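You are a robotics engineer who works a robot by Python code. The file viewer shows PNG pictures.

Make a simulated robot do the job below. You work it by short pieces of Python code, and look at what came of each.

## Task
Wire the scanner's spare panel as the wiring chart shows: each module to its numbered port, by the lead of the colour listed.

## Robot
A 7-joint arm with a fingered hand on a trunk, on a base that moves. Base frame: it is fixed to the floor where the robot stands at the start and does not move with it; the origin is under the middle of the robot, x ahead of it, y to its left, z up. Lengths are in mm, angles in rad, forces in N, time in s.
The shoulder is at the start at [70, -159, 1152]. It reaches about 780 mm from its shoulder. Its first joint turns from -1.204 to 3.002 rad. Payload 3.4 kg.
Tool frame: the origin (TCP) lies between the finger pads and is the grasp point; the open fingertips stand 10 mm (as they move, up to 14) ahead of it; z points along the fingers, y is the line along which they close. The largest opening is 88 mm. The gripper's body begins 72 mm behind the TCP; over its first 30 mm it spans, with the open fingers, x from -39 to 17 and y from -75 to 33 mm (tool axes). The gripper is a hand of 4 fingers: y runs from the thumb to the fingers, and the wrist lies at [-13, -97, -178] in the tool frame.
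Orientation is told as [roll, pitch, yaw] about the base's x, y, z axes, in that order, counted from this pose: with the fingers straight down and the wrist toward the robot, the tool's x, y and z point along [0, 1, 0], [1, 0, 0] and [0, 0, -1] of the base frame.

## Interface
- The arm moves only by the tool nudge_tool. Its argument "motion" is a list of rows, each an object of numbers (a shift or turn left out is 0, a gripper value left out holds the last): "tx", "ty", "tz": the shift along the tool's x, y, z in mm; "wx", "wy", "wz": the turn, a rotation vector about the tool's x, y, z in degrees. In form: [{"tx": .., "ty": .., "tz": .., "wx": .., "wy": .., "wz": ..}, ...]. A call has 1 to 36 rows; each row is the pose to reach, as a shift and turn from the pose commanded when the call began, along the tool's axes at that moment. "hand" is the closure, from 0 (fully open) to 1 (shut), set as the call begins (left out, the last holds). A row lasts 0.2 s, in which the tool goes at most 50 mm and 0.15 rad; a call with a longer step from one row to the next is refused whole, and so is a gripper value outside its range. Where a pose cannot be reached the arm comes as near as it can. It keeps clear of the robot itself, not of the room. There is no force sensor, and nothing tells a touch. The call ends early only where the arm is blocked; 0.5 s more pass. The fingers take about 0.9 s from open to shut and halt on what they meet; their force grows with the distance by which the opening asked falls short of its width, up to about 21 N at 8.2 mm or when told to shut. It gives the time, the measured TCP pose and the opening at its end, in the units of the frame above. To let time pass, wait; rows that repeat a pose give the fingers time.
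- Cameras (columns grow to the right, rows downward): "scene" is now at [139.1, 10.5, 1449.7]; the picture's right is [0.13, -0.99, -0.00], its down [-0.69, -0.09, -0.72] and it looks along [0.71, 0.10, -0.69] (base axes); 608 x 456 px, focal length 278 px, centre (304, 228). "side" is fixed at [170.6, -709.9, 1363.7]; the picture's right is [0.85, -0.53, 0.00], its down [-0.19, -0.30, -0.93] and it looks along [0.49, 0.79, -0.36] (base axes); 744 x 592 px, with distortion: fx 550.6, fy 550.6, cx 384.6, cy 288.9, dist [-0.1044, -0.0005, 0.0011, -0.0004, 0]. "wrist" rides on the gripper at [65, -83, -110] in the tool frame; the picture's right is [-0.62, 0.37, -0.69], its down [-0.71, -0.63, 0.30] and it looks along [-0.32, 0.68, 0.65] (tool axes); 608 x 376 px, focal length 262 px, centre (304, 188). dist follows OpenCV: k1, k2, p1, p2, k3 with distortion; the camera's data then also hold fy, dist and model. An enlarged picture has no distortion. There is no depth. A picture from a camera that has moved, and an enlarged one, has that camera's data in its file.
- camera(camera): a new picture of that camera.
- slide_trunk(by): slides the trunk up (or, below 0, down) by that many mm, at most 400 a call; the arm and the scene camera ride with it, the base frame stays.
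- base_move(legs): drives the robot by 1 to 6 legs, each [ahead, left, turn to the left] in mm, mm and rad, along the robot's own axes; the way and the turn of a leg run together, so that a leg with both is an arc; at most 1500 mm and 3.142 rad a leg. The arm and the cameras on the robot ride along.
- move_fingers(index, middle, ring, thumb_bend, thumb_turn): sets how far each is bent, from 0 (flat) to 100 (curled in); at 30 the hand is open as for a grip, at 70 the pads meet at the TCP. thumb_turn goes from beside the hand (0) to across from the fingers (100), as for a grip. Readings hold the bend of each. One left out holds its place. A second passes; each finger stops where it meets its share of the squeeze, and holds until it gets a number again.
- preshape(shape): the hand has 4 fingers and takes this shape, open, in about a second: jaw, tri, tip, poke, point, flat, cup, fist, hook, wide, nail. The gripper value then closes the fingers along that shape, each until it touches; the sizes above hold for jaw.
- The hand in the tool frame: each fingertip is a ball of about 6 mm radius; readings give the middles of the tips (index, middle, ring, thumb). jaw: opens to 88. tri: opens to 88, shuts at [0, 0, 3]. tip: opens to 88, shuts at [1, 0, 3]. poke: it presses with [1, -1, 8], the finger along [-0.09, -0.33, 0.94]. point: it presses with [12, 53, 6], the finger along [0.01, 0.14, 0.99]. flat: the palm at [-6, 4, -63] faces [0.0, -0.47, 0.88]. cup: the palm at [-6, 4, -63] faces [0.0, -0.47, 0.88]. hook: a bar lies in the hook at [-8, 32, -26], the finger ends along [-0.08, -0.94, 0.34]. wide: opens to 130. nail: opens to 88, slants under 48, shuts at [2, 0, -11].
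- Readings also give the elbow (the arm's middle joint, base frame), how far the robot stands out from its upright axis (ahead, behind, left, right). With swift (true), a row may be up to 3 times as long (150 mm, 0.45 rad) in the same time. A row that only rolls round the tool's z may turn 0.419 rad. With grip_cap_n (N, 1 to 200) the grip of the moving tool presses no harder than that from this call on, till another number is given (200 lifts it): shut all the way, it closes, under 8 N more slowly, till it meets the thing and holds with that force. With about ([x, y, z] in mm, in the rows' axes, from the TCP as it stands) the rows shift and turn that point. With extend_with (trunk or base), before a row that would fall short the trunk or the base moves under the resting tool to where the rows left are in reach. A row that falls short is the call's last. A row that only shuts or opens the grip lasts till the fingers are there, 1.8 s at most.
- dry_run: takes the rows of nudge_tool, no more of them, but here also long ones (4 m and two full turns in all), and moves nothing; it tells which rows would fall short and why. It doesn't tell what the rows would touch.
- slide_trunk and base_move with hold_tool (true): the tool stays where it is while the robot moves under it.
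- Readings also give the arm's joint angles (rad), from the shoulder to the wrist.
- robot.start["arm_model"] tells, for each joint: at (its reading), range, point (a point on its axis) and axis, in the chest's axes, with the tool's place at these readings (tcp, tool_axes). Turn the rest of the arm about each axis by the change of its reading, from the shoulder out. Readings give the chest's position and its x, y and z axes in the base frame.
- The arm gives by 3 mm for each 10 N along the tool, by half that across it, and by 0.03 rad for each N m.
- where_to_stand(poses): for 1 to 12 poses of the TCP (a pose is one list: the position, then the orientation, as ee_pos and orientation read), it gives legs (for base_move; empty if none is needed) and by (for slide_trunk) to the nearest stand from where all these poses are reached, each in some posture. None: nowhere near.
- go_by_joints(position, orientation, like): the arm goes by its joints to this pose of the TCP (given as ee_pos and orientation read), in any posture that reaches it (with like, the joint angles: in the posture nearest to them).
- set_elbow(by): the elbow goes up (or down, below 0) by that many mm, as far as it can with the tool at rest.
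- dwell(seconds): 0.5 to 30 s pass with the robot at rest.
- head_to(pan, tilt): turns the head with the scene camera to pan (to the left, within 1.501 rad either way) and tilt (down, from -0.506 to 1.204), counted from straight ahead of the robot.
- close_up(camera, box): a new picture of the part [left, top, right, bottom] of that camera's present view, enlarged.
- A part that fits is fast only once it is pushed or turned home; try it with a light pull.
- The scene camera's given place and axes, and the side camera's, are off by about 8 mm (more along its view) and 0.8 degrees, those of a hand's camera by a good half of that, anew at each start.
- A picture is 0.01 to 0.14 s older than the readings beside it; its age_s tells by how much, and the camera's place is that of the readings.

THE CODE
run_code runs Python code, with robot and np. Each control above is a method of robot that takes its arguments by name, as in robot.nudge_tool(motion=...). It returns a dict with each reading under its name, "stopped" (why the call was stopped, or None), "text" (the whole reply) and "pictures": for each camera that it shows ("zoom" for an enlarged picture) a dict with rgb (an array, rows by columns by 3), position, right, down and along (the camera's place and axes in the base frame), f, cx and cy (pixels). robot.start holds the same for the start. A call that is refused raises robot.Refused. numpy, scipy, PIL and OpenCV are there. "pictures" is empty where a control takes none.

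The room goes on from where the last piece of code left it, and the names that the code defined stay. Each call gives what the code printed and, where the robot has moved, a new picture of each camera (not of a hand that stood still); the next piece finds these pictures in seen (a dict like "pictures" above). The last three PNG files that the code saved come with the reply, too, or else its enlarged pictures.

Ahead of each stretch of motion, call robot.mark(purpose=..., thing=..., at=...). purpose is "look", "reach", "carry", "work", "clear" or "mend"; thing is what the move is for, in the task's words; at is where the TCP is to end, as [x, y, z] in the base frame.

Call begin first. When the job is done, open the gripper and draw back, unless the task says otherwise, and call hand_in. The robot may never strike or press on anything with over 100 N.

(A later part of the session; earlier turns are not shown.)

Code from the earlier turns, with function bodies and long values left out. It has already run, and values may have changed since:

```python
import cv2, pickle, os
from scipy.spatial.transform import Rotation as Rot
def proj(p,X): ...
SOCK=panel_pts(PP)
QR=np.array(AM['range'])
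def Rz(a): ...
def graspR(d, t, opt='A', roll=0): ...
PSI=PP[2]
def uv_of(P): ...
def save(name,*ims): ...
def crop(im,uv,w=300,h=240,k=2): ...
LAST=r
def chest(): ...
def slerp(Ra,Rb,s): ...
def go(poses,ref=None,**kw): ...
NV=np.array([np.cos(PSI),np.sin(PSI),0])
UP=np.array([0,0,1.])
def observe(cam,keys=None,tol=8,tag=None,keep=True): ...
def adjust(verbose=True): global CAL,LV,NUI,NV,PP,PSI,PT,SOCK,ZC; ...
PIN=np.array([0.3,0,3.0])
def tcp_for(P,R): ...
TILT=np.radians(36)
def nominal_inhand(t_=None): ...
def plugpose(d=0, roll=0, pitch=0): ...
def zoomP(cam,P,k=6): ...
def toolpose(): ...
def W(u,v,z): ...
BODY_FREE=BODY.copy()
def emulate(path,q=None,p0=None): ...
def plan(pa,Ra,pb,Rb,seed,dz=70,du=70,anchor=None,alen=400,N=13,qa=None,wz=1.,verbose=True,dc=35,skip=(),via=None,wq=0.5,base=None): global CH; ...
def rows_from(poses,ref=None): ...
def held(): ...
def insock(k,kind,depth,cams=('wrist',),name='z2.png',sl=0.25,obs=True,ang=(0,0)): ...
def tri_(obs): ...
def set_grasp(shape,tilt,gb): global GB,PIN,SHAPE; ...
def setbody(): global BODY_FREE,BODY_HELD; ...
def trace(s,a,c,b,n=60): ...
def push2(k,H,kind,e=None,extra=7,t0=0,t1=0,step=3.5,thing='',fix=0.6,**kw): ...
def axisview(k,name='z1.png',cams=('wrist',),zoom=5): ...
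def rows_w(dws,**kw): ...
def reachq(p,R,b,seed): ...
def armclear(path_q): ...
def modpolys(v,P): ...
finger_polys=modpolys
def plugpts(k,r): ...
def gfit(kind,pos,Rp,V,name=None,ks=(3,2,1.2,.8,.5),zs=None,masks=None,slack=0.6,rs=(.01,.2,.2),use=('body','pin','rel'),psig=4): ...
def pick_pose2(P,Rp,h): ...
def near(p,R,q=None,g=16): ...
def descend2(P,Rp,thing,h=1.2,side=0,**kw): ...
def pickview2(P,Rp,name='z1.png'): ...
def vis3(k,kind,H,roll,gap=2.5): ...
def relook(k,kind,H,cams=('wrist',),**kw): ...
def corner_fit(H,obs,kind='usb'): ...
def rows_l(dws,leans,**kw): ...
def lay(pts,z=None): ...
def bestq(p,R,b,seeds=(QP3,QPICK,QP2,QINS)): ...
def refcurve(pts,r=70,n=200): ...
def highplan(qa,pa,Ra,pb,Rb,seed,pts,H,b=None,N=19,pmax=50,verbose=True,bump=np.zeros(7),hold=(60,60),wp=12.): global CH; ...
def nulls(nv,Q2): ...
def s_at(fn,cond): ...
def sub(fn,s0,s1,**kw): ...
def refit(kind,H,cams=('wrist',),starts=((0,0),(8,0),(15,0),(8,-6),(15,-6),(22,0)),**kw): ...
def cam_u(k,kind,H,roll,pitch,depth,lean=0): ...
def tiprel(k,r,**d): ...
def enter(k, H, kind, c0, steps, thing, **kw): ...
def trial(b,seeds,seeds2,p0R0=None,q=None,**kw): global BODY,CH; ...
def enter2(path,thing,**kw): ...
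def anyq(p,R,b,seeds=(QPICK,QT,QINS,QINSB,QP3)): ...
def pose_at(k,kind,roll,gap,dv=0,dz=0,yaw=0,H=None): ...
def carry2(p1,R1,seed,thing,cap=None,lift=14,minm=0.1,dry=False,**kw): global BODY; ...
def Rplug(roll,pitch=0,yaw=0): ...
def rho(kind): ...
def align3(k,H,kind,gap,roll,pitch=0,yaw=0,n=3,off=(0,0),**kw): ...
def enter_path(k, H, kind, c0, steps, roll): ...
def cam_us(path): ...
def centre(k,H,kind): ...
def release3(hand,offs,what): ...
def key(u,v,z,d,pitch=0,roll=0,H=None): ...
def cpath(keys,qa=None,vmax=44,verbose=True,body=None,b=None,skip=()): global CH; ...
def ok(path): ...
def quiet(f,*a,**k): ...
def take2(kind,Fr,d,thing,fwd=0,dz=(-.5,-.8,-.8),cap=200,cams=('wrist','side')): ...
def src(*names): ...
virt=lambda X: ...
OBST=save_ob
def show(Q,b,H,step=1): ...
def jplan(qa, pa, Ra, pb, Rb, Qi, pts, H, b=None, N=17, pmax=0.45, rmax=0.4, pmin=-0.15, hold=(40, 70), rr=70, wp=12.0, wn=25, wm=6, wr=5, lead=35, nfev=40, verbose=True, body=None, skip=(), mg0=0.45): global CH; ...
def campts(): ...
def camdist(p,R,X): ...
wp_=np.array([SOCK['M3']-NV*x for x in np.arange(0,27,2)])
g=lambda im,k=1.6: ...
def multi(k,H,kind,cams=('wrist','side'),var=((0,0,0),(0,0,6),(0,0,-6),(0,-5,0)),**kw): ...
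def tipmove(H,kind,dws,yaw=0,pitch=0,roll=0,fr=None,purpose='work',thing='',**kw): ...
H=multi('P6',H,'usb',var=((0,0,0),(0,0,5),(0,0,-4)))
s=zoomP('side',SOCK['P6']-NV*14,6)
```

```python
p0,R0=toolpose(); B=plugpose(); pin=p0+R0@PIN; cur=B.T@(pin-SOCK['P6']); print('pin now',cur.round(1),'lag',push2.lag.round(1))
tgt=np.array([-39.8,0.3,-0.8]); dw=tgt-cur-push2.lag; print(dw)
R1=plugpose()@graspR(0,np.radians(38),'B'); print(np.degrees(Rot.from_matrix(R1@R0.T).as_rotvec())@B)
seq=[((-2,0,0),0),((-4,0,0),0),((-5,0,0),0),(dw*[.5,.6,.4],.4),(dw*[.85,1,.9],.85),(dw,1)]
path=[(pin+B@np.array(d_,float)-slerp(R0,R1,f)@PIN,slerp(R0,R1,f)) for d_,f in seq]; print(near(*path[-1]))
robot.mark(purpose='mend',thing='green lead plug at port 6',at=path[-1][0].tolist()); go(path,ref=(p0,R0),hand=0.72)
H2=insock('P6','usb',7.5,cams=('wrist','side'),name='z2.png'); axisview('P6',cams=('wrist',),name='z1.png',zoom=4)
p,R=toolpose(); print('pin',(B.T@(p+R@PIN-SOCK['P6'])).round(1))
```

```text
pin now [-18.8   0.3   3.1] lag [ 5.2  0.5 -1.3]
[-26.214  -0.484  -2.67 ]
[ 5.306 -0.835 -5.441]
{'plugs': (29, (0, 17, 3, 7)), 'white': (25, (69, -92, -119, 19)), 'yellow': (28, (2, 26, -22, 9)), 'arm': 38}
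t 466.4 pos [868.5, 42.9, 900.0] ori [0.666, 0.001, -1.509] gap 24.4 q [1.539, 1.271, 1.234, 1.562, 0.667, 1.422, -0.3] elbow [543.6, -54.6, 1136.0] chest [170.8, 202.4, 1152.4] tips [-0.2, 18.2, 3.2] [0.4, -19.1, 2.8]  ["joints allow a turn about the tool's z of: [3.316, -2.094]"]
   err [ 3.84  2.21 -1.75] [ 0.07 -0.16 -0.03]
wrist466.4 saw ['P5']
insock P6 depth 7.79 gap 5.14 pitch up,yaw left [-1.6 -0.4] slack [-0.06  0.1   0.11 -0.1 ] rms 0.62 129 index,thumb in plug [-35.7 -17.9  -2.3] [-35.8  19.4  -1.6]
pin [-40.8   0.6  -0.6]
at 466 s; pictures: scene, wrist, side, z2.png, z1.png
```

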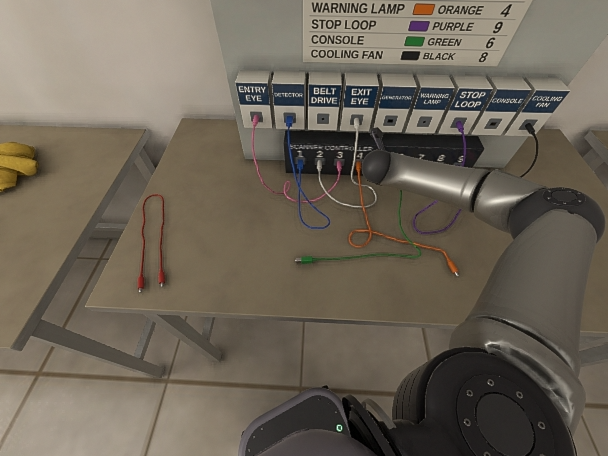

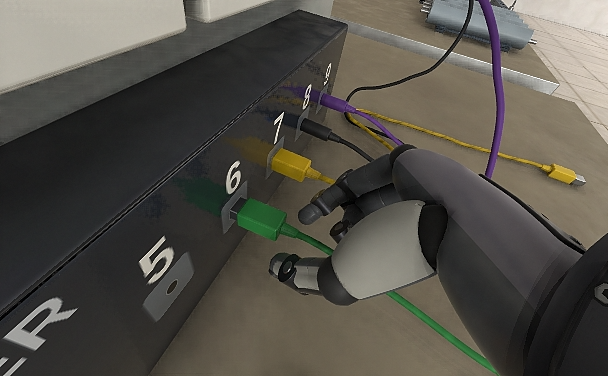

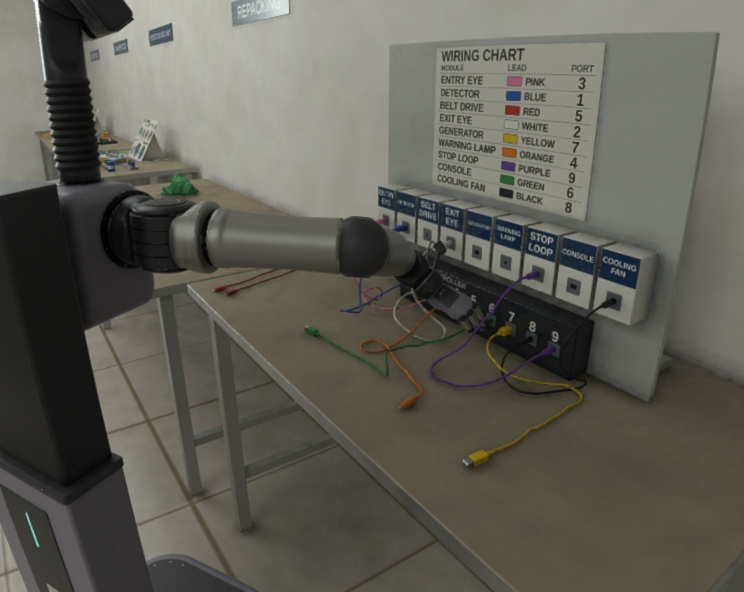

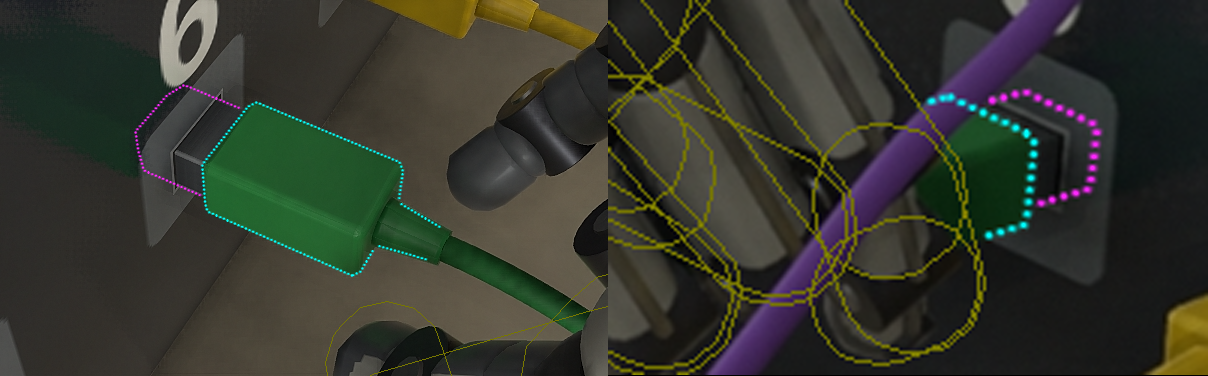

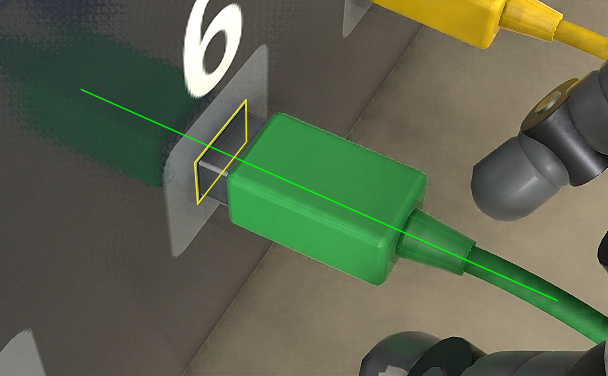

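```python
push2.lag=np.zeros(3)
robot.mark(purpose='mend',thing='green lead plug at port 6',at=(toolpose()[0]+NV*2).tolist())
rows_w([[1.5,0,.7],[2.0,0,.9],[2.0,0,.9]],hand=1.0,grip_cap_n=200)
H2=insock('P6','usb',7.8,cams=('wrist',),name='z2.png'); axisview('P6',cams=('wrist',),name='z1.png',zoom=4)
```

```text
t 467.7 pos [871.7, 42.7, 901.9] ori [0.666, 0.001, -1.509] gap 0.0 q [1.541, 1.267, 1.234, 1.552, 0.668, 1.419, -0.305] elbow [542.7, -54.9, 1141.2] chest [170.5, 202.3, 1152.4] tips [1.1, 7.4, 4.6] [0.6, -9.2, 3.3]  ["joints allow a turn about the tool's z of: [3.491, -2.094]"]
went [ 2.12 -0.68  0.42] lag [-0.1  0.7  0.5] camera u -38.3
wrist467.7 saw ['P5']
insock P6 depth 7.92 gap 5.01 pitch up,yaw left [-0.5 -1.1] slack [-0.27  0.5 ] rms 0.52 83 index,thumb in plug [-31.8  -8.3  -1.3] [-33.4   8.3  -0.5]
at 468 s; pictures: scene, wrist, side, z2.png, z1.png
```

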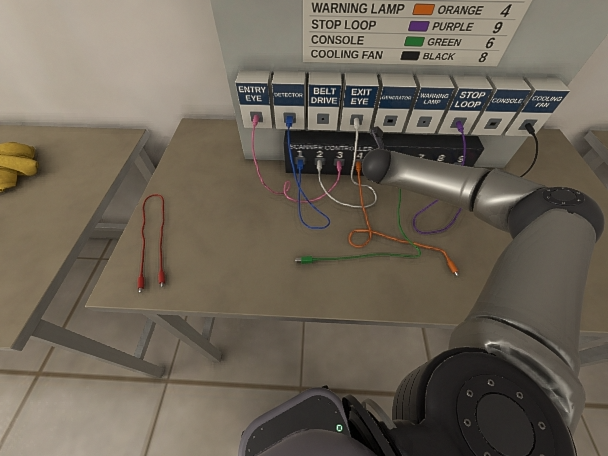

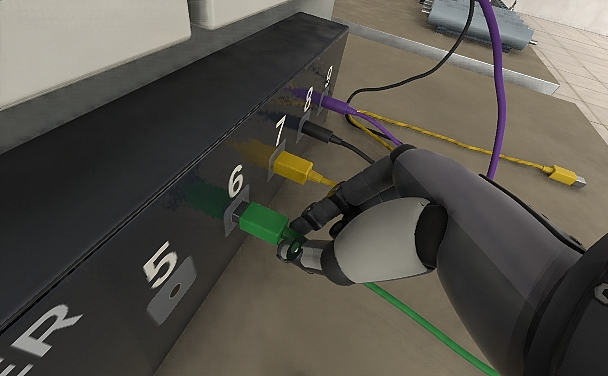

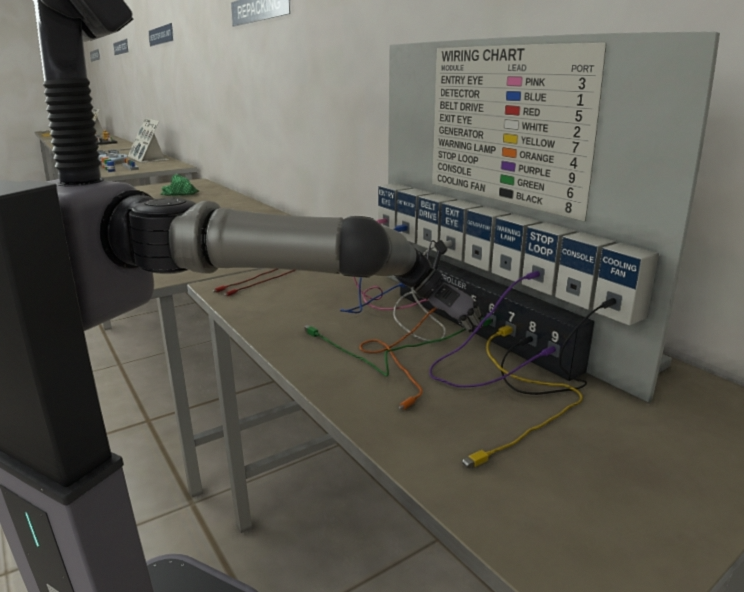

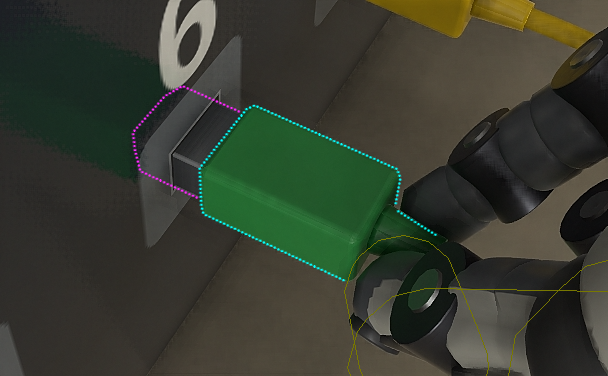

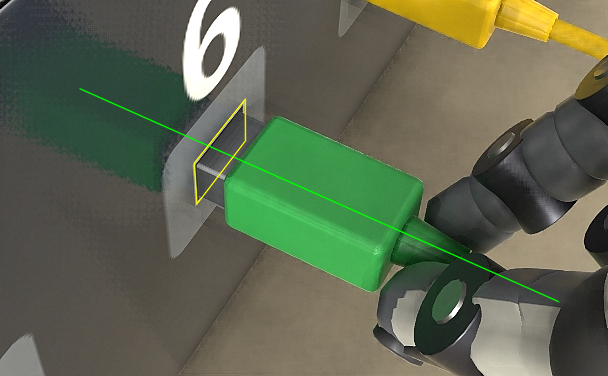

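```python
robot.mark(purpose='work',thing='green lead plug into port 6',at=(toolpose()[0]+NV*6).tolist())
rows_w([[2.5,0,-.2],[5.5,0.2,-.7],[8.5,0.6,-1.2],[11.5,1.0,-1.7],[14,1.3,-2.0]])
H2=insock('P6','usb',12.5,cams=('wrist',),name='z2.png'); axisview('P6',cams=('wrist',),name='z1.png',zoom=4)
```

```text
t 469.2 pos [881.0, 43.3, 897.4] ori [0.659, -0.001, -1.515] gap 0.0 q [1.532, 1.227, 1.229, 1.48, 0.688, 1.395, -0.319] elbow [548.9, -45.1, 1137.8] chest [168.2, 201.7, 1151.2] tips [1.1, 2.5, 3.3] [-3.2, -4.5, 1.7]  ["joints allow a turn about the tool's z of: [3.491, -2.094]"]
went [ 9.24 -1.14 -3.53] lag [4.6 3.1 2. ] camera u -27.8
wrist469.2 saw ['P5']
insock P6 depth 13.07 gap -0.14 pitch up,yaw left [-3.7 -0.1] slack [-0.17  0.24] rms 0.46 86 index,thumb in plug [-28.9  -3.7  -5.6] [-33.2   3.3  -7.2]
at 469 s; pictures: scene, wrist, side, z2.png, z1.png
```

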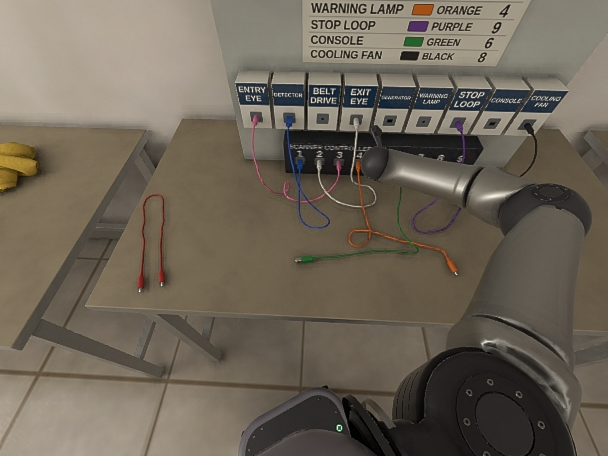

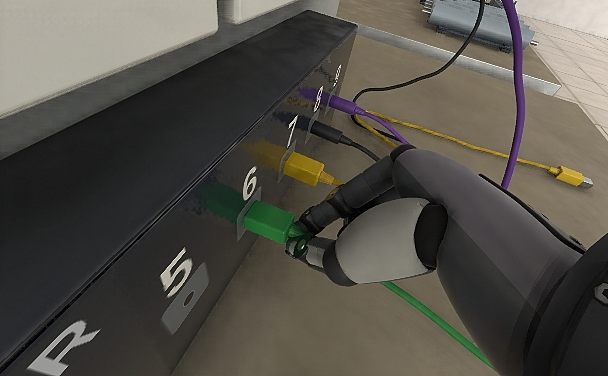

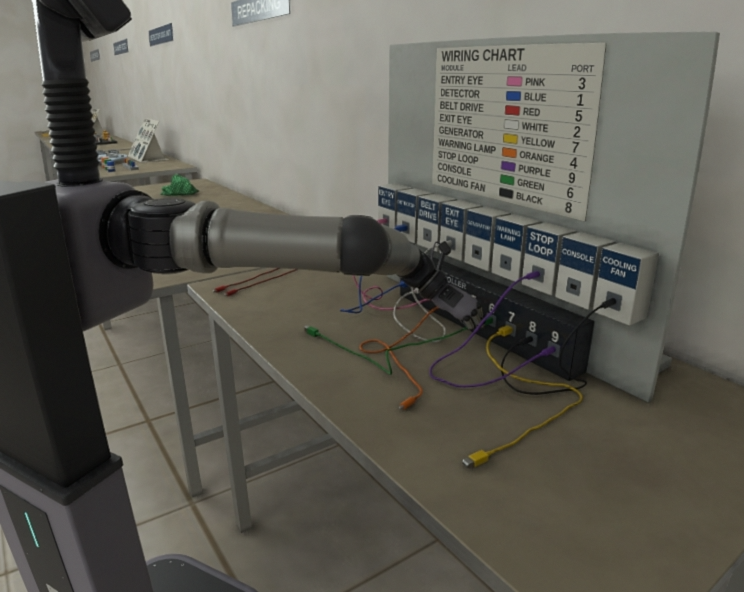

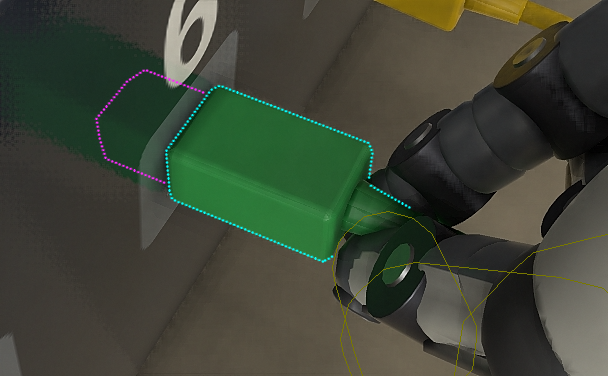

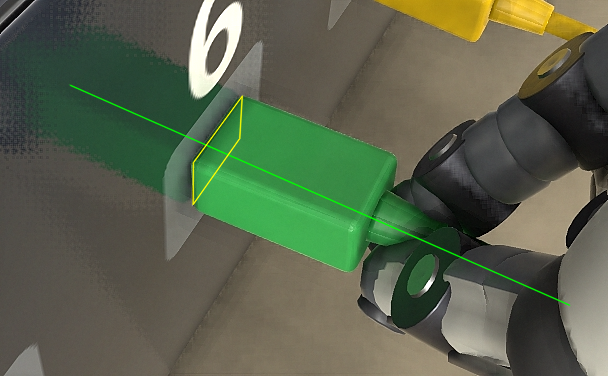

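```python
p0,R0=toolpose(); B=plugpose(); pin=p0+R0@PIN; cur=B.T@(pin-SOCK['P6']); cmd=cur+push2.lag; print(cur.round(1),cmd.round(1))
robot.mark(purpose='work',thing='green lead plug in port 6',at=(p0+NV*9+UP*4).tolist())
rows_w([np.array(x)-cmd for x in ((-29,0.5,-3),(-31,0,-3),(-30,0,-1.5),(-24,0,0),(-20.5,0,0.3))],hand=0.72)
push2.lag=np.zeros(3); p,R=toolpose(); print('pin',(B.T@(p+R@PIN-SOCK['P6'])).round(1),near(p,R),camdist(p,R,wp_).min()-5.9)
H2=insock('P6','usb',13,cams=('wrist',),name='z2.png')
```

```text
[-29.9  -1.1  -3.9] [-25.2   2.   -1.9]
t 470.9 pos [890.9, 43.4, 901.4] ori [0.666, 0.002, -1.51] gap 24.1 q [1.541, 1.213, 1.23, 1.449, 0.693, 1.375, -0.337] elbow [552.4, -40.8, 1141.0] chest [170.3, 203.2, 1151.4] tips [0.2, 17.3, 3.7] [1.2, -18.6, 3.3]  ["joints allow a turn about the tool's z of: [3.491, -2.094]"]
went [10.23  1.74  5.36] lag [-0.9 -0.6 -1.2] camera u -19.2
pin [-19.6   0.6   1.5] {'plugs': (21, (2, 26, -22, 9)), 'white': (21, (69, -92, -119, 19)), 'yellow': (25, (2, 26, -22, 9)), 'arm': 26} 15.1311120533189
wrist470.9 saw ['P5', 'P6']
insock P6 depth 13.19 gap -0.26 pitch up,yaw left [-0.9  1.7] slack [-0.16  0.32] rms 0.49 92 index,thumb in plug [-20.2 -16.5  -1. ] [-18.7  19.4   0.1]
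at 471 s; pictures: scene, wrist, side, z2.png
```

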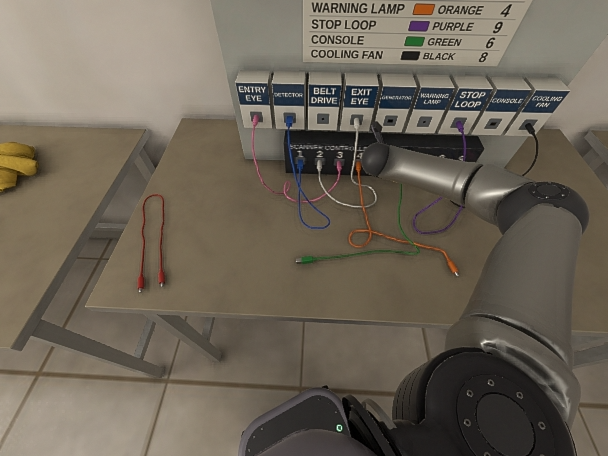

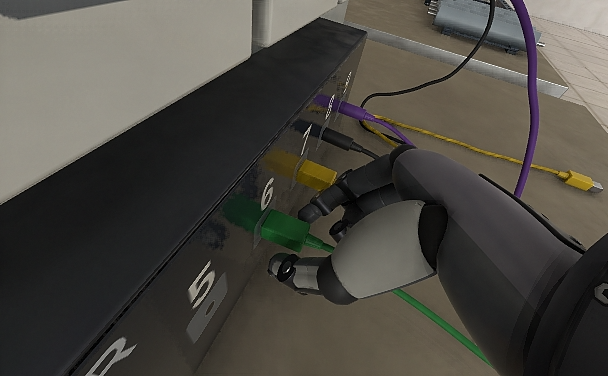

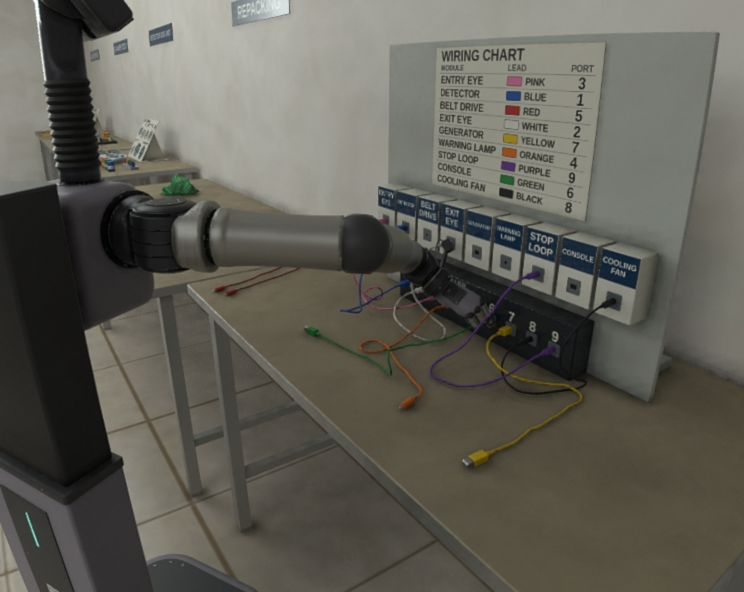

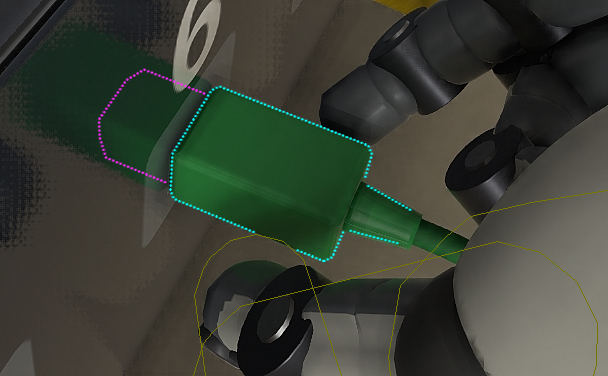

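```python
robot.mark(purpose='work',thing='green lead plug in port 6',at=(toolpose()[0]-NV*1).tolist())
rows_w([[0,-.4,-.3],[0,-.5,-.4],[0,-.5,-.4],[-1.5,-.5,-.4],[-2.8,-.5,-.4],[-3.5,-.5,-.4]],hand=1.0,grip_cap_n=12)
H2=insock('P6','usb',13,cams=('wrist',),name='z2.png')
```

```text
t 473.1 pos [889.0, 45.7, 900.1] ori [0.667, 0.002, -1.506] gap 8.7 q [1.543, 1.218, 1.229, 1.459, 0.688, 1.377, -0.332] elbow [550.7, -43.7, 1138.9] chest [172.3, 202.0, 1151.9] tips [0.7, 10.1, 2.2] [1.8, -12.1, 2.7]  ["joints allow a turn about the tool's z of: [3.491, -2.094]"]
went [ 0.21 -2.4  -0.35] lag [-3.7  1.9 -0.1] camera u -19.3
wrist473.1 saw ['P5']
insock P6 depth 12.99 gap -0.06 pitch up,yaw left [-0.4 -1. ] slack [-0.28  0.53] rms 0.46 75 index,thumb in plug [-20.4 -10.9  -0.4] [-19.7  11.3  -0. ]
at 473 s; pictures: scene, wrist, side, z2.png
```

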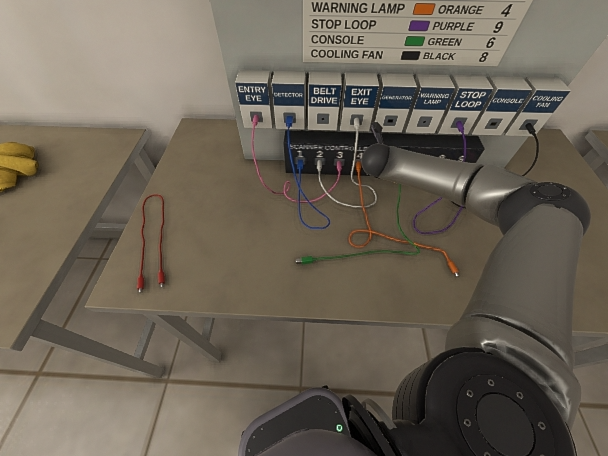

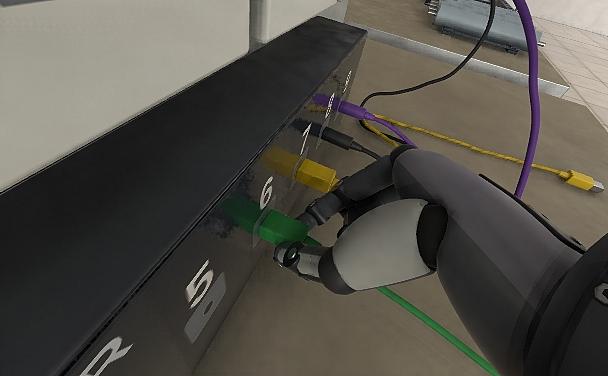

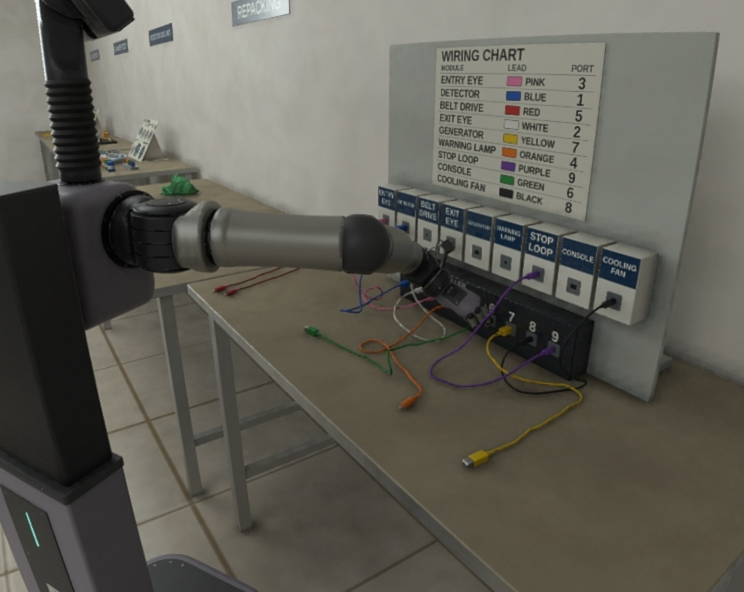

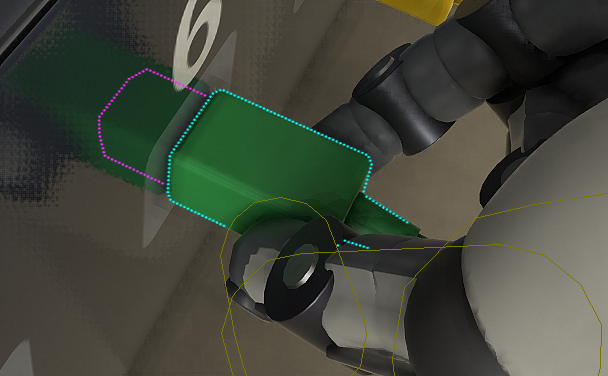

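```python
OBST['plugs']=np.concatenate([OBST['plugs'],plugpts('P6',8)])
s=zoomP('side',W(-230,50,870),3); c=zoomP('scene',W(-230,50,860),3)
save('z2.png',s['rgb']); save('z3.png',c['rgb'])
s6=zoomP('side',W(-300,185,855),6); c6=zoomP('scene',W(-300,185,855),6)
save('z1.png',g(crop(s6['rgb'],proj(s6,W(-300,185,855)),300,200,2)),g(crop(c6['rgb'],proj(c6,W(-300,185,855)),300,200,2)))
print(proj(s6,W(-300,185,855)),proj(c6,W(-300,185,855)))
```

```text
[374.75  293.575] [303.958 227.692]
at 473 s; pictures: z2.png, z3.png, z1.png
```

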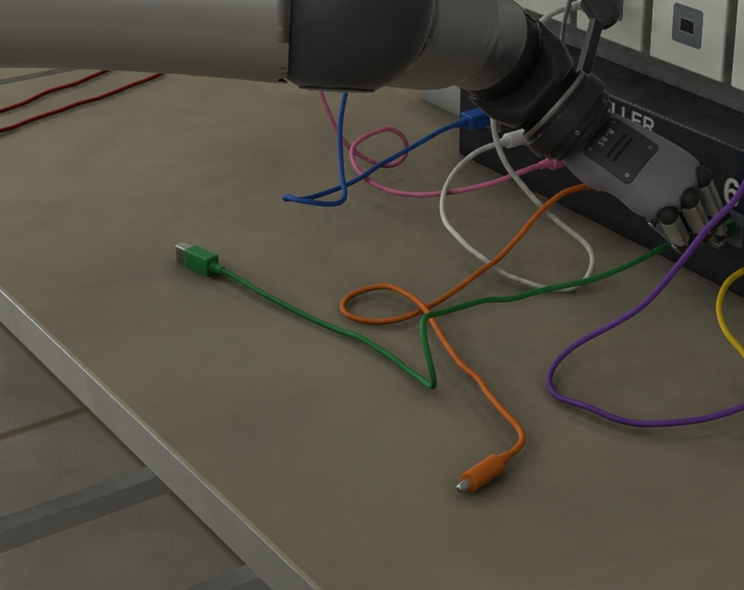

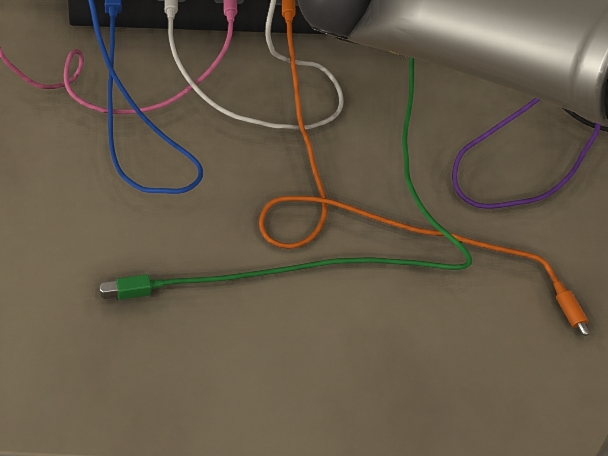

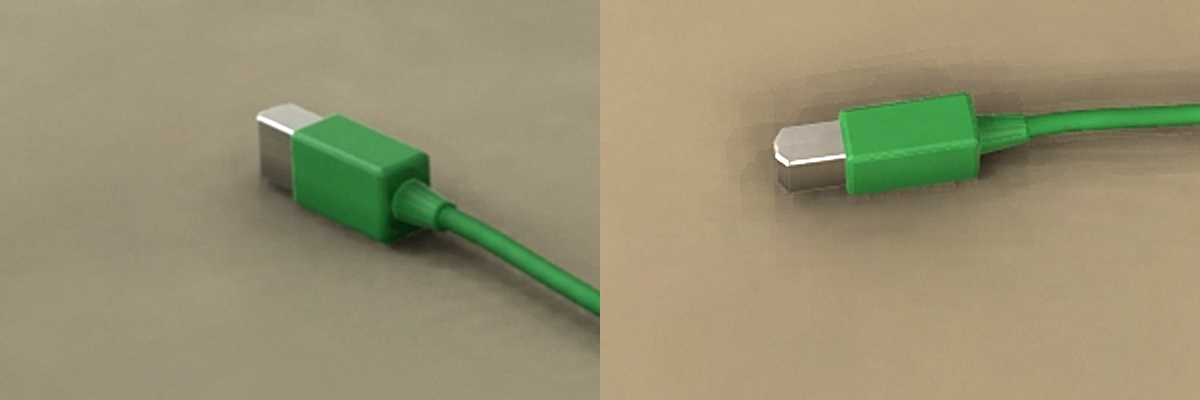

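```python
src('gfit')
X1,e1=tri_([(s6,np.array([374.75,293.575])+(np.array([312,160])-[300,200])/2),(c6,np.array([303.96,227.7])+(np.array([846-600,150])-[300,200])/2)]); print(uv_of(X1),X1[2],e1)
OBST['green']=trace(s,[(668,247),(630,268),(585,282),(540,290),(490,300),(450,311),(428,315),(425,340),(431,365),(433,386),(405,368),(360,337),(320,323),(280,300),(222,271)],c,[(413,20),(412,60),(409,110),(407,160),(415,195),(435,225),(458,245),(469,258),(464,267),(420,264),(370,260),(310,264),(250,273),(200,280),(158,285)])
OBST['orange']=trace(s,[(587,187),(550,200),(520,238),(480,272),(440,300),(405,318),(365,322),(343,308),(355,292),(390,288),(420,305),(445,345),(480,385),(510,415),(522,440),(512,455),(465,485)],c,[(290,20),(293,60),(298,110),(310,160),(323,195),(322,225),(300,245),(272,241),(262,220),(280,200),(320,200),(370,216),(440,233),(500,250),(540,260),(560,288),(583,328)])
```

```text
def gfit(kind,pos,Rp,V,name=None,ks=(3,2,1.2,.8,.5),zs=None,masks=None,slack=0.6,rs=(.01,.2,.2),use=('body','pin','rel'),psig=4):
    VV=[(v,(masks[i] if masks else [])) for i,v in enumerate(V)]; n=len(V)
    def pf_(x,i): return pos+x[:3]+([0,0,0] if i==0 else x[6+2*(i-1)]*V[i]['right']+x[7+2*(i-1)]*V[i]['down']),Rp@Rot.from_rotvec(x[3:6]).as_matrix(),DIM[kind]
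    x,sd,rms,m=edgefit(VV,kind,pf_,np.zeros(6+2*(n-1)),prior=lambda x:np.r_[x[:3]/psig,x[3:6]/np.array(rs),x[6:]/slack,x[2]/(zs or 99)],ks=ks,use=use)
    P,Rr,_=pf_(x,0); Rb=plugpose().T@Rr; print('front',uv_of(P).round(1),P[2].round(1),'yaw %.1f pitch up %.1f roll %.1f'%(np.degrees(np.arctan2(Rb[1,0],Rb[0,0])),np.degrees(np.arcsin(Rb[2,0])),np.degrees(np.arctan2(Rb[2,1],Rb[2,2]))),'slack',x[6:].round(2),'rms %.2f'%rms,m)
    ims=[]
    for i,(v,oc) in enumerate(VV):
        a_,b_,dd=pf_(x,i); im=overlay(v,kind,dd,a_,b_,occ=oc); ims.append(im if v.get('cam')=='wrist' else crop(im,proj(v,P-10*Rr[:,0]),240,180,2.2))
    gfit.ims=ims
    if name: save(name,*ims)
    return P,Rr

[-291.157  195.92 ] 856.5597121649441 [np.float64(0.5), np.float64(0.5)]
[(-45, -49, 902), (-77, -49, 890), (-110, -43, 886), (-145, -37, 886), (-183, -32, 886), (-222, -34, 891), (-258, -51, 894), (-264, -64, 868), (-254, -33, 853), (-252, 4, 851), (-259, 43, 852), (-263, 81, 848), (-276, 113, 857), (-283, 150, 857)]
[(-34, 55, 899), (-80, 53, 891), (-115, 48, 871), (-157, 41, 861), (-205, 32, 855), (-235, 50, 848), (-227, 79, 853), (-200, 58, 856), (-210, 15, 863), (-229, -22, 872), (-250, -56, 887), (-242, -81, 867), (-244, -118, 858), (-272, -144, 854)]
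at 473 s; pictures: none, as the robot has not moved
```

```python
Rp0=plugpose(np.radians(100),np.radians(90)); PT_,RT_=gfit('usb',X1,Rp0,[s6,c6],name='z1.png',rs=(.15,.1,.1))
d=np.arctan2(RT_[1,0],RT_[0,0]); print(np.degrees(d-PSI))
set_grasp('tip',38,19); setbody(); BODY=BODY_FREE
ZT_=849.4
def tailpose(y,hgt,x=-17):
    Rg=graspR(d,TILT,'B'); G=np.r_[PT_[:2],ZT_]+x*Rz(d)[:,0]-y*Rz(d)[:,1]+UP*hgt; return tcp_for(G,Rg),Rg
pp,RR=tailpose(12.5,8); print(reachq(pp,RR,chest(),np.array([1.75,1.05,.72,2.25,0,.75,-.48])),near(pp,RR,np.array([1.75,1.05,.72,2.25,0,.75,-.48])))
print(LAST['joint angles'],LAST['trunk travel left (down, up)'])
```

```text
front [-290.9  196.8] 856.7 yaw 101.8 pitch up 0.0 roll 91.3 slack [-0.03  0.15] rms 0.61 194
101.76926444410951
(np.float64(0.24194857030069628), array([ 1.852,  1.61 ,  0.664,  2.271,  0.26 ,  0.391, -1.153])) {'green': (6, (0, -17, 3, 8)), 'arm': 65}
[1.543, 1.218, 1.229, 1.459, 0.688, 1.377, -0.332] [-776.0, 64.0]
at 473 s; pictures: z1.png
```

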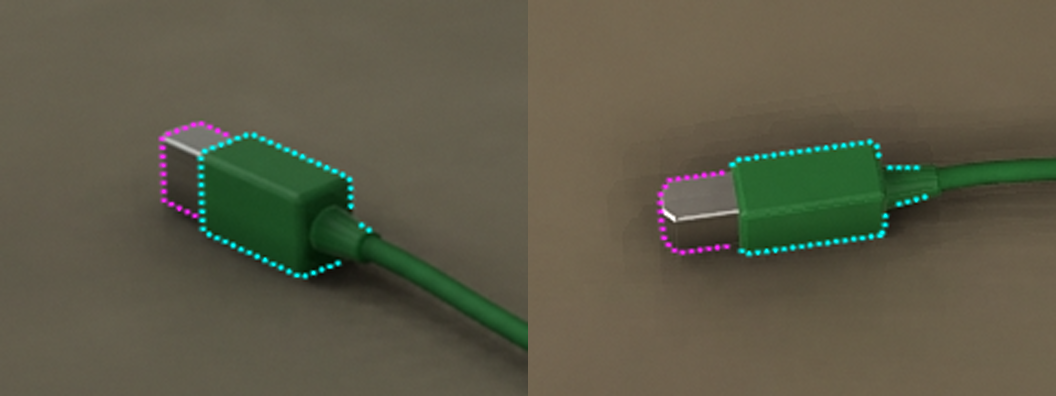

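```python
p0,R0=toolpose(); B=plugpose(); pp,RR=tailpose(2,25)
offs=[[3,-1,0],[3,-1,0],[-2,-1,5],[-16,-1,18]]
rel_=[(p0+B@np.array(x,float),R0) for x in offs]
seedT=np.array([1.75,1.2,.8,2.25,0.1,.6,-.7])
qa=emulate(rel_)[-1]
path=plan(rel_[-1][0]+B@np.array([-20,-1,16.]),R0,pp,RR,seedT,qa=qa,dz=90,dc=30); E=plan.em
print(np.minimum(E-QR[:,0],QR[:,1]-E).min(0).round(2),plan.clear[2].round()); armclear(E); show(E,chest(),nominal_inhand(),3)
```

```text
rows 18 cost 7.9 q end [ 1.51  1.66  1.05  2.34  0.35  0.42 -1.24] emulated [ 1.51  1.66  1.04  2.34  0.35  0.42 -1.24] min margin 0.11 min clear z 11 u 48 lead 19
   0 [-63. -55.] 936.0 dir [ 1.    0.09 -0.01] clear z 70 u 48 lead 26 
   3 [-104.  -24.] 954.0 dir [0.91 0.42 0.01] clear z 88 u 88 lead 52 
   6 [-131.   26.] 973.0 dir [0.67 0.73 0.12] clear z 107 u 115 lead 46 
   9 [-156.   88.] 988.0 dir [0.33 0.91 0.23] clear z 118 u 141 lead 33 
   12 [-212.  158.] 986.0 dir [-0.06  0.97  0.22] clear z 117 u 180 lead 87 
   15 [-278.  180.] 903.0 dir [-0.24  0.97  0.05] clear z 37 u 232 lead 36 
   17 [-285.  178.] 877.0 dir [-0.26  0.96 -0.  ] clear z 11 u 237 lead 19 
[1.29 0.72 1.26 0.11 2.19 0.51 1.76] [26. 35. 43. 52. 49. 48. 46. 40. 30. 33. 42. 63. 87. 97. 63. 36. 23. 19.]
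arm clear of leads [ 62. 114. 124. 126. 135. 102.] min 62 of panel min 109
   [-63. -55.] 936.0 d 1 pitch 0 roll 0 [ 1.63  1.39  1.25  1.73  0.67  1.49 -0.37] elbow [-394. -155.] 1147.0 wrist [-185.   36.] 1070.0 sv 0.46
   [-104.  -24.] 954.0 d 21 pitch 0 roll 6 [ 1.67  1.65  1.29  2.02  0.66  1.28 -0.6 ] elbow [-450. -198.] 1144.0 wrist [-246.    7.] 1095.0 sv 0.42
   [-131.   26.] 973.0 d 43 pitch 6 roll 7 [ 1.68  1.8   1.3   2.17  0.67  0.95 -0.84] elbow [-489. -216.] 1140.0 wrist [-283.  -11.] 1102.0 sv 0.31
   [-156.   88.] 988.0 d 66 pitch 13 roll 2 [ 1.66  1.84  1.29  2.23  0.67  0.6  -1.05] elbow [-500. -220.] 1139.0 wrist [-298.  -12.] 1094.0 sv 0.21
   [-212.  158.] 986.0 d 90 pitch 12 roll -6 [ 1.62  1.81  1.24  2.32  0.56  0.38 -1.21] elbow [-491. -217.] 1140.0 wrist [-323.   15.] 1078.0 sv 0.14
   [-278.  180.] 903.0 d 100 pitch 2 roll -2 [ 1.54  1.71  1.08  2.37  0.38  0.41 -1.24] elbow [-469. -208.] 1139.0 wrist [-355.   38.] 1026.0 sv 0.14
at 473 s; pictures: none, as the robot has not moved
```

```python
pa_=rel_[-1][0]+B@np.array([-20,-1,16.]); full=rel_+[(pa_,R0)]+path[1:]
d_=robot.dry_run(motion=rows_from(full,(p0,R0))); print(d_['text'][:200],len(full))
if 'every row' in d_['text']:
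    robot.mark(purpose='reach',thing='green lead, second plug',at=pp.tolist()); go(full,ref=(p0,R0),hand=0.72)
    V=[zoomP('wrist',PT_-10*RT_[:,0],4),zoomP('side',PT_,6),zoomP('scene',PT_,6)]
    PT2,RT2=gfit('usb',PT_,RT_,V,name='z1.png',rs=(.05,.05,.05),masks=[list(finger_polys(v,PT_)) for v in V],zs=.3)
    p,R=toolpose(); tp=np.array(LAST['fingertips']); F_=Rz(d); print([((p+R@t-np.r_[PT2[:2],ZT_])@F_).round(1) for t in tp[[0,3]]])
```

```text
every row is in reach
fingertips at the last pose, as now bent (base frame): [[620.0, 265.0, 874.0], [618.0, 225.0, 910.0], [619.0, 211.0, 906.0], [599.0, 259.0, 874.0]] 22
t 478.7 pos [611.3, 260.0, 875.1] ori [0.66, -0.002, 0.267] gap 22.7 q [1.508, 1.641, 1.033, 2.33, 0.307, 0.424, -1.194] elbow [467.1, -126.2, 1139.1] chest [169.1, 202.5, 1155.5] tips [0.0, 19.5, 5.1] [0.9, -18.3, 3.1]  ["joints allow a turn about the tool's z of: [4.712, -0.349]"]
   err [-1.25  1.94 -1.48] [-0.15 -0.16 -0.04]
front [-292.8  197.1] 856.6 yaw 102.3 pitch up 0.5 roll 90.5 slack [ 1.81 -0.36  0.46 -1.42] rms 0.60 221
[array([-14.2, -21.4,  22.1]), array([-14.7,  16.4,  24.1])]
at 479 s; pictures: scene, wrist, side, z1.png
```

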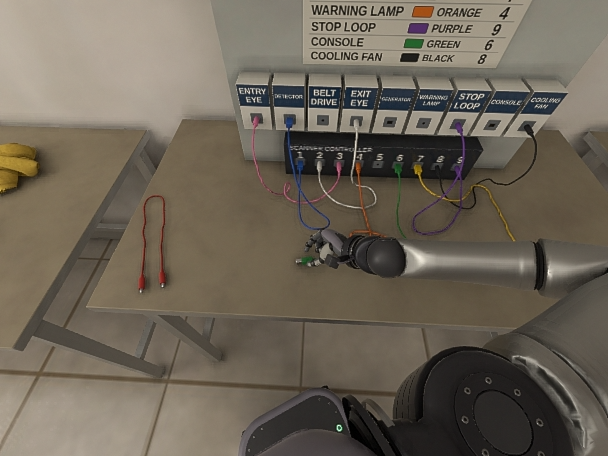

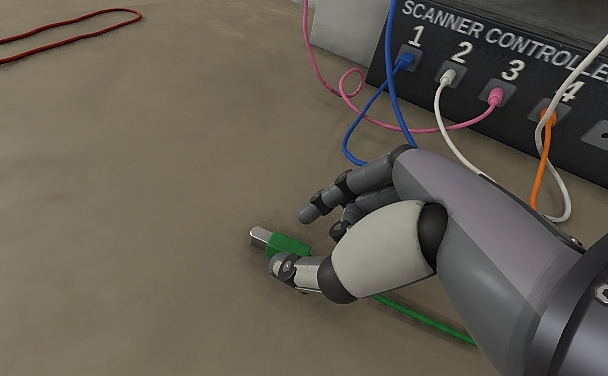

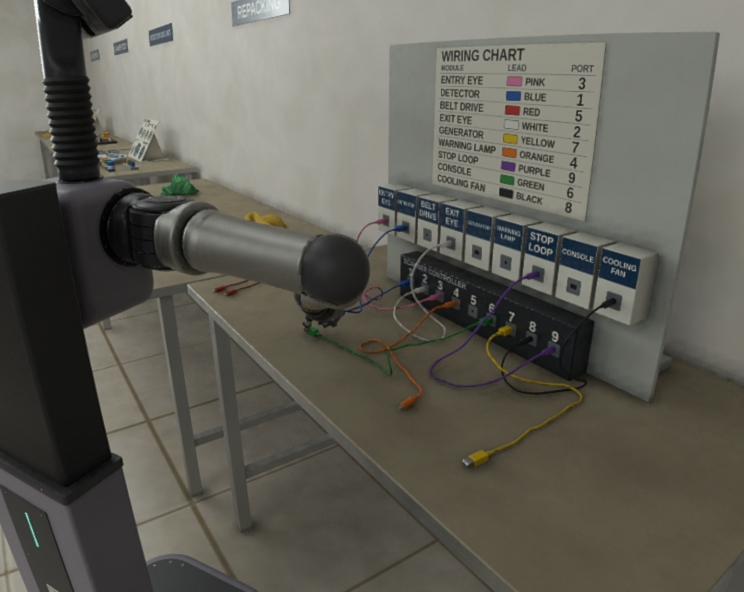

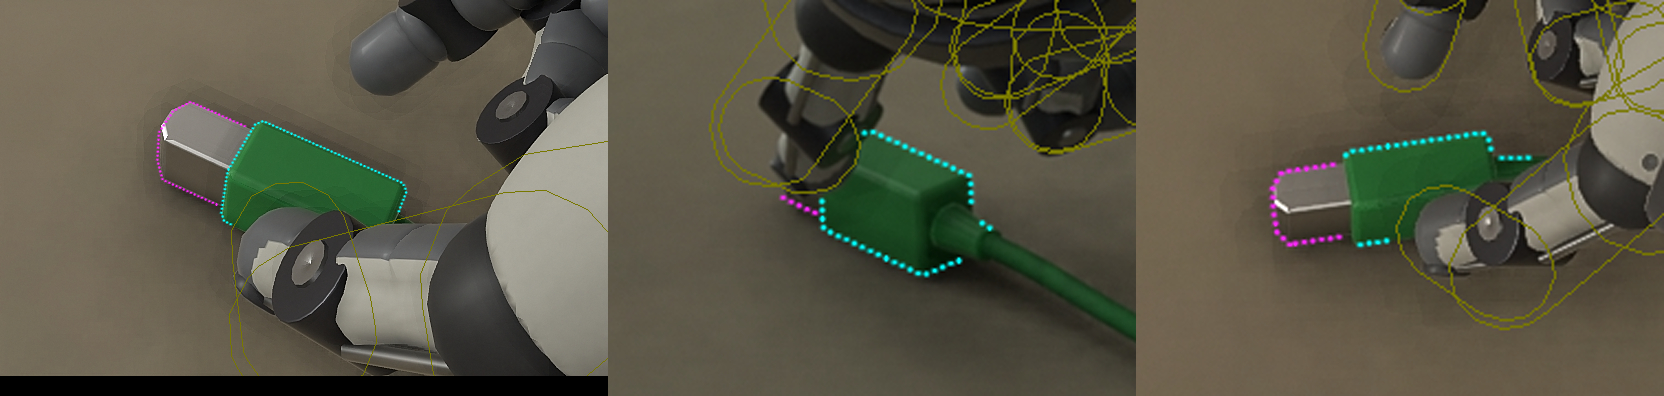

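```python
p0,R0=toolpose(); F_=Rz(d)
seq=[(-1.5,0,-6),(-2.5,-1,-11.5),(-2.5,-4.5,-12.8),(-2.5,-9,-10),(-2.5,-14,-5.5),(-2.5,-18.5,-1.2),(-3,-17,1),(-3.5,-12,1)]
path=[(p0+F_@np.array(x,float),R0) for x in seq]
robot.mark(purpose='mend',thing='green lead, second plug (tip it flat)',at=path[-1][0].tolist()); go(path,ref=(p0,R0))
Pg=np.r_[PT_[:2],ZC]-12.5*F_[:,1]
V=[zoomP('wrist',Pg-10*F_[:,0],4),zoomP('side',Pg,6),zoomP('scene',Pg,6)]
save('z1.png',g(V[0]['rgb']),g(crop(V[1]['rgb'],proj(V[1],Pg),240,150,2.5)),g(crop(V[2]['rgb'],proj(V[2],Pg),240,150,2.5)))
```

```text
t 480.8 pos [623.7, 259.7, 877.0] ori [0.66, -0.002, 0.267] gap 22.7 q [1.525, 1.627, 1.037, 2.292, 0.372, 0.403, -1.243] elbow [469.9, -126.7, 1141.3] chest [169.1, 202.5, 1155.5] tips [0.0, 19.5, 5.1] [0.9, -18.3, 3.1]  ["joints allow a turn about the tool's z of: [4.887, -0.349]"]
   err [ 1.07 -0.02  0.5 ] [-0.02  0.07  0.02]
at 481 s; pictures: scene, wrist, side, z1.png
```

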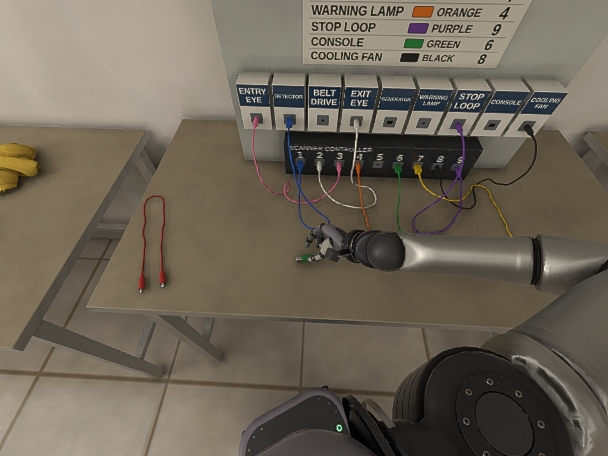

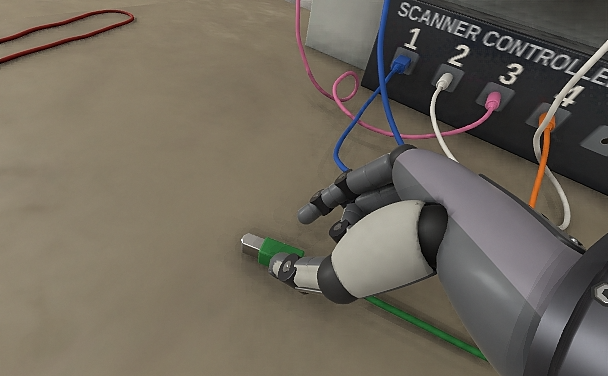

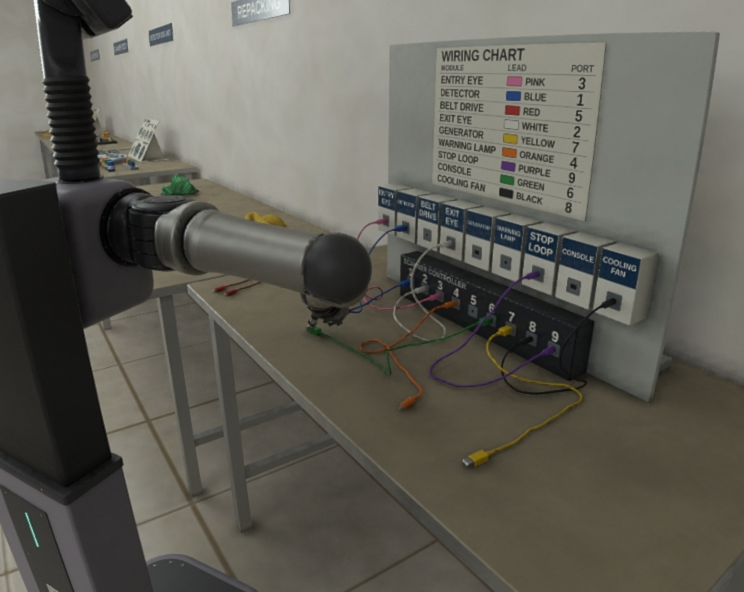

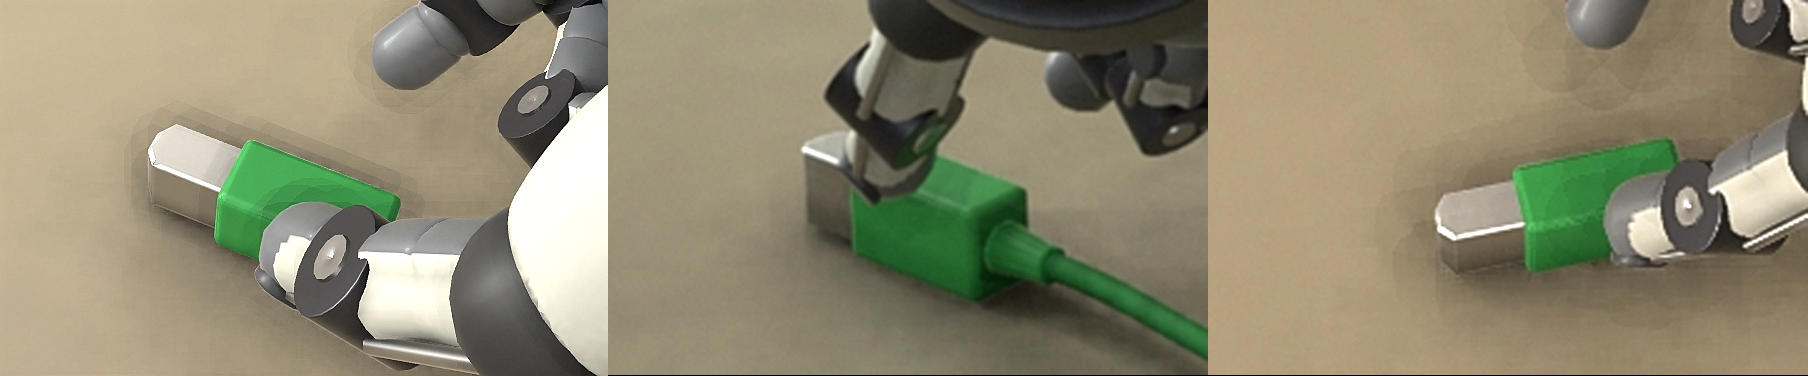

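```python
Pg=PT_-5*F_[:,1]
mk=lambda V:[list(finger_polys(v,Pg)) for v in V]
PT3,RT3=gfit('usb',Pg,RT_,V[1:],name='z1.png',rs=(.1,.05,.05),masks=mk(V[1:]),zs=.3)
PT4,RT4=gfit('usb',Pg,RT_,V[:1],name='z2.png',rs=(.1,.05,.05),masks=mk(V[:1]),zs=.1)
p,R=toolpose(); tp=np.array(LAST['fingertips']); ims=[]
for v in V:
    im=cv2.resize(g(v['rgb']),None,fx=2.5,fy=2.5,interpolation=cv2.INTER_CUBIC)
    for t in tp[[0,3]]:
        X=p+R@t; q=proj(v,X)*2.5; r=6*v['f']/((X-v['position'])@v['along'])*2.5; cv2.circle(im,(int(q[0]),int(q[1])),int(r),(255,255,0),1,cv2.LINE_AA)
    if v['cam']!='wrist': ims.append(crop(im,proj(v,p)*2.5,640,500,1))
save('z3.png',*ims); print([((p+R@t-np.r_[PT3[:2],ZT_])@F_).round(1) for t in tp[[0,3]]])
```

```text
front [-285.  197.] 856.6 yaw 105.1 pitch up -0.7 roll 91.9 slack [-0.12  0.12] rms 0.55 136
front [-285.  198.] 856.7 yaw 106.0 pitch up 0.6 roll 90.6 slack [] rms 0.52 94
[array([-15.5, -27.7,  23. ]), array([-16. ,  10.1,  25. ])]
at 481 s; pictures: z1.png, z2.png, z3.png
```

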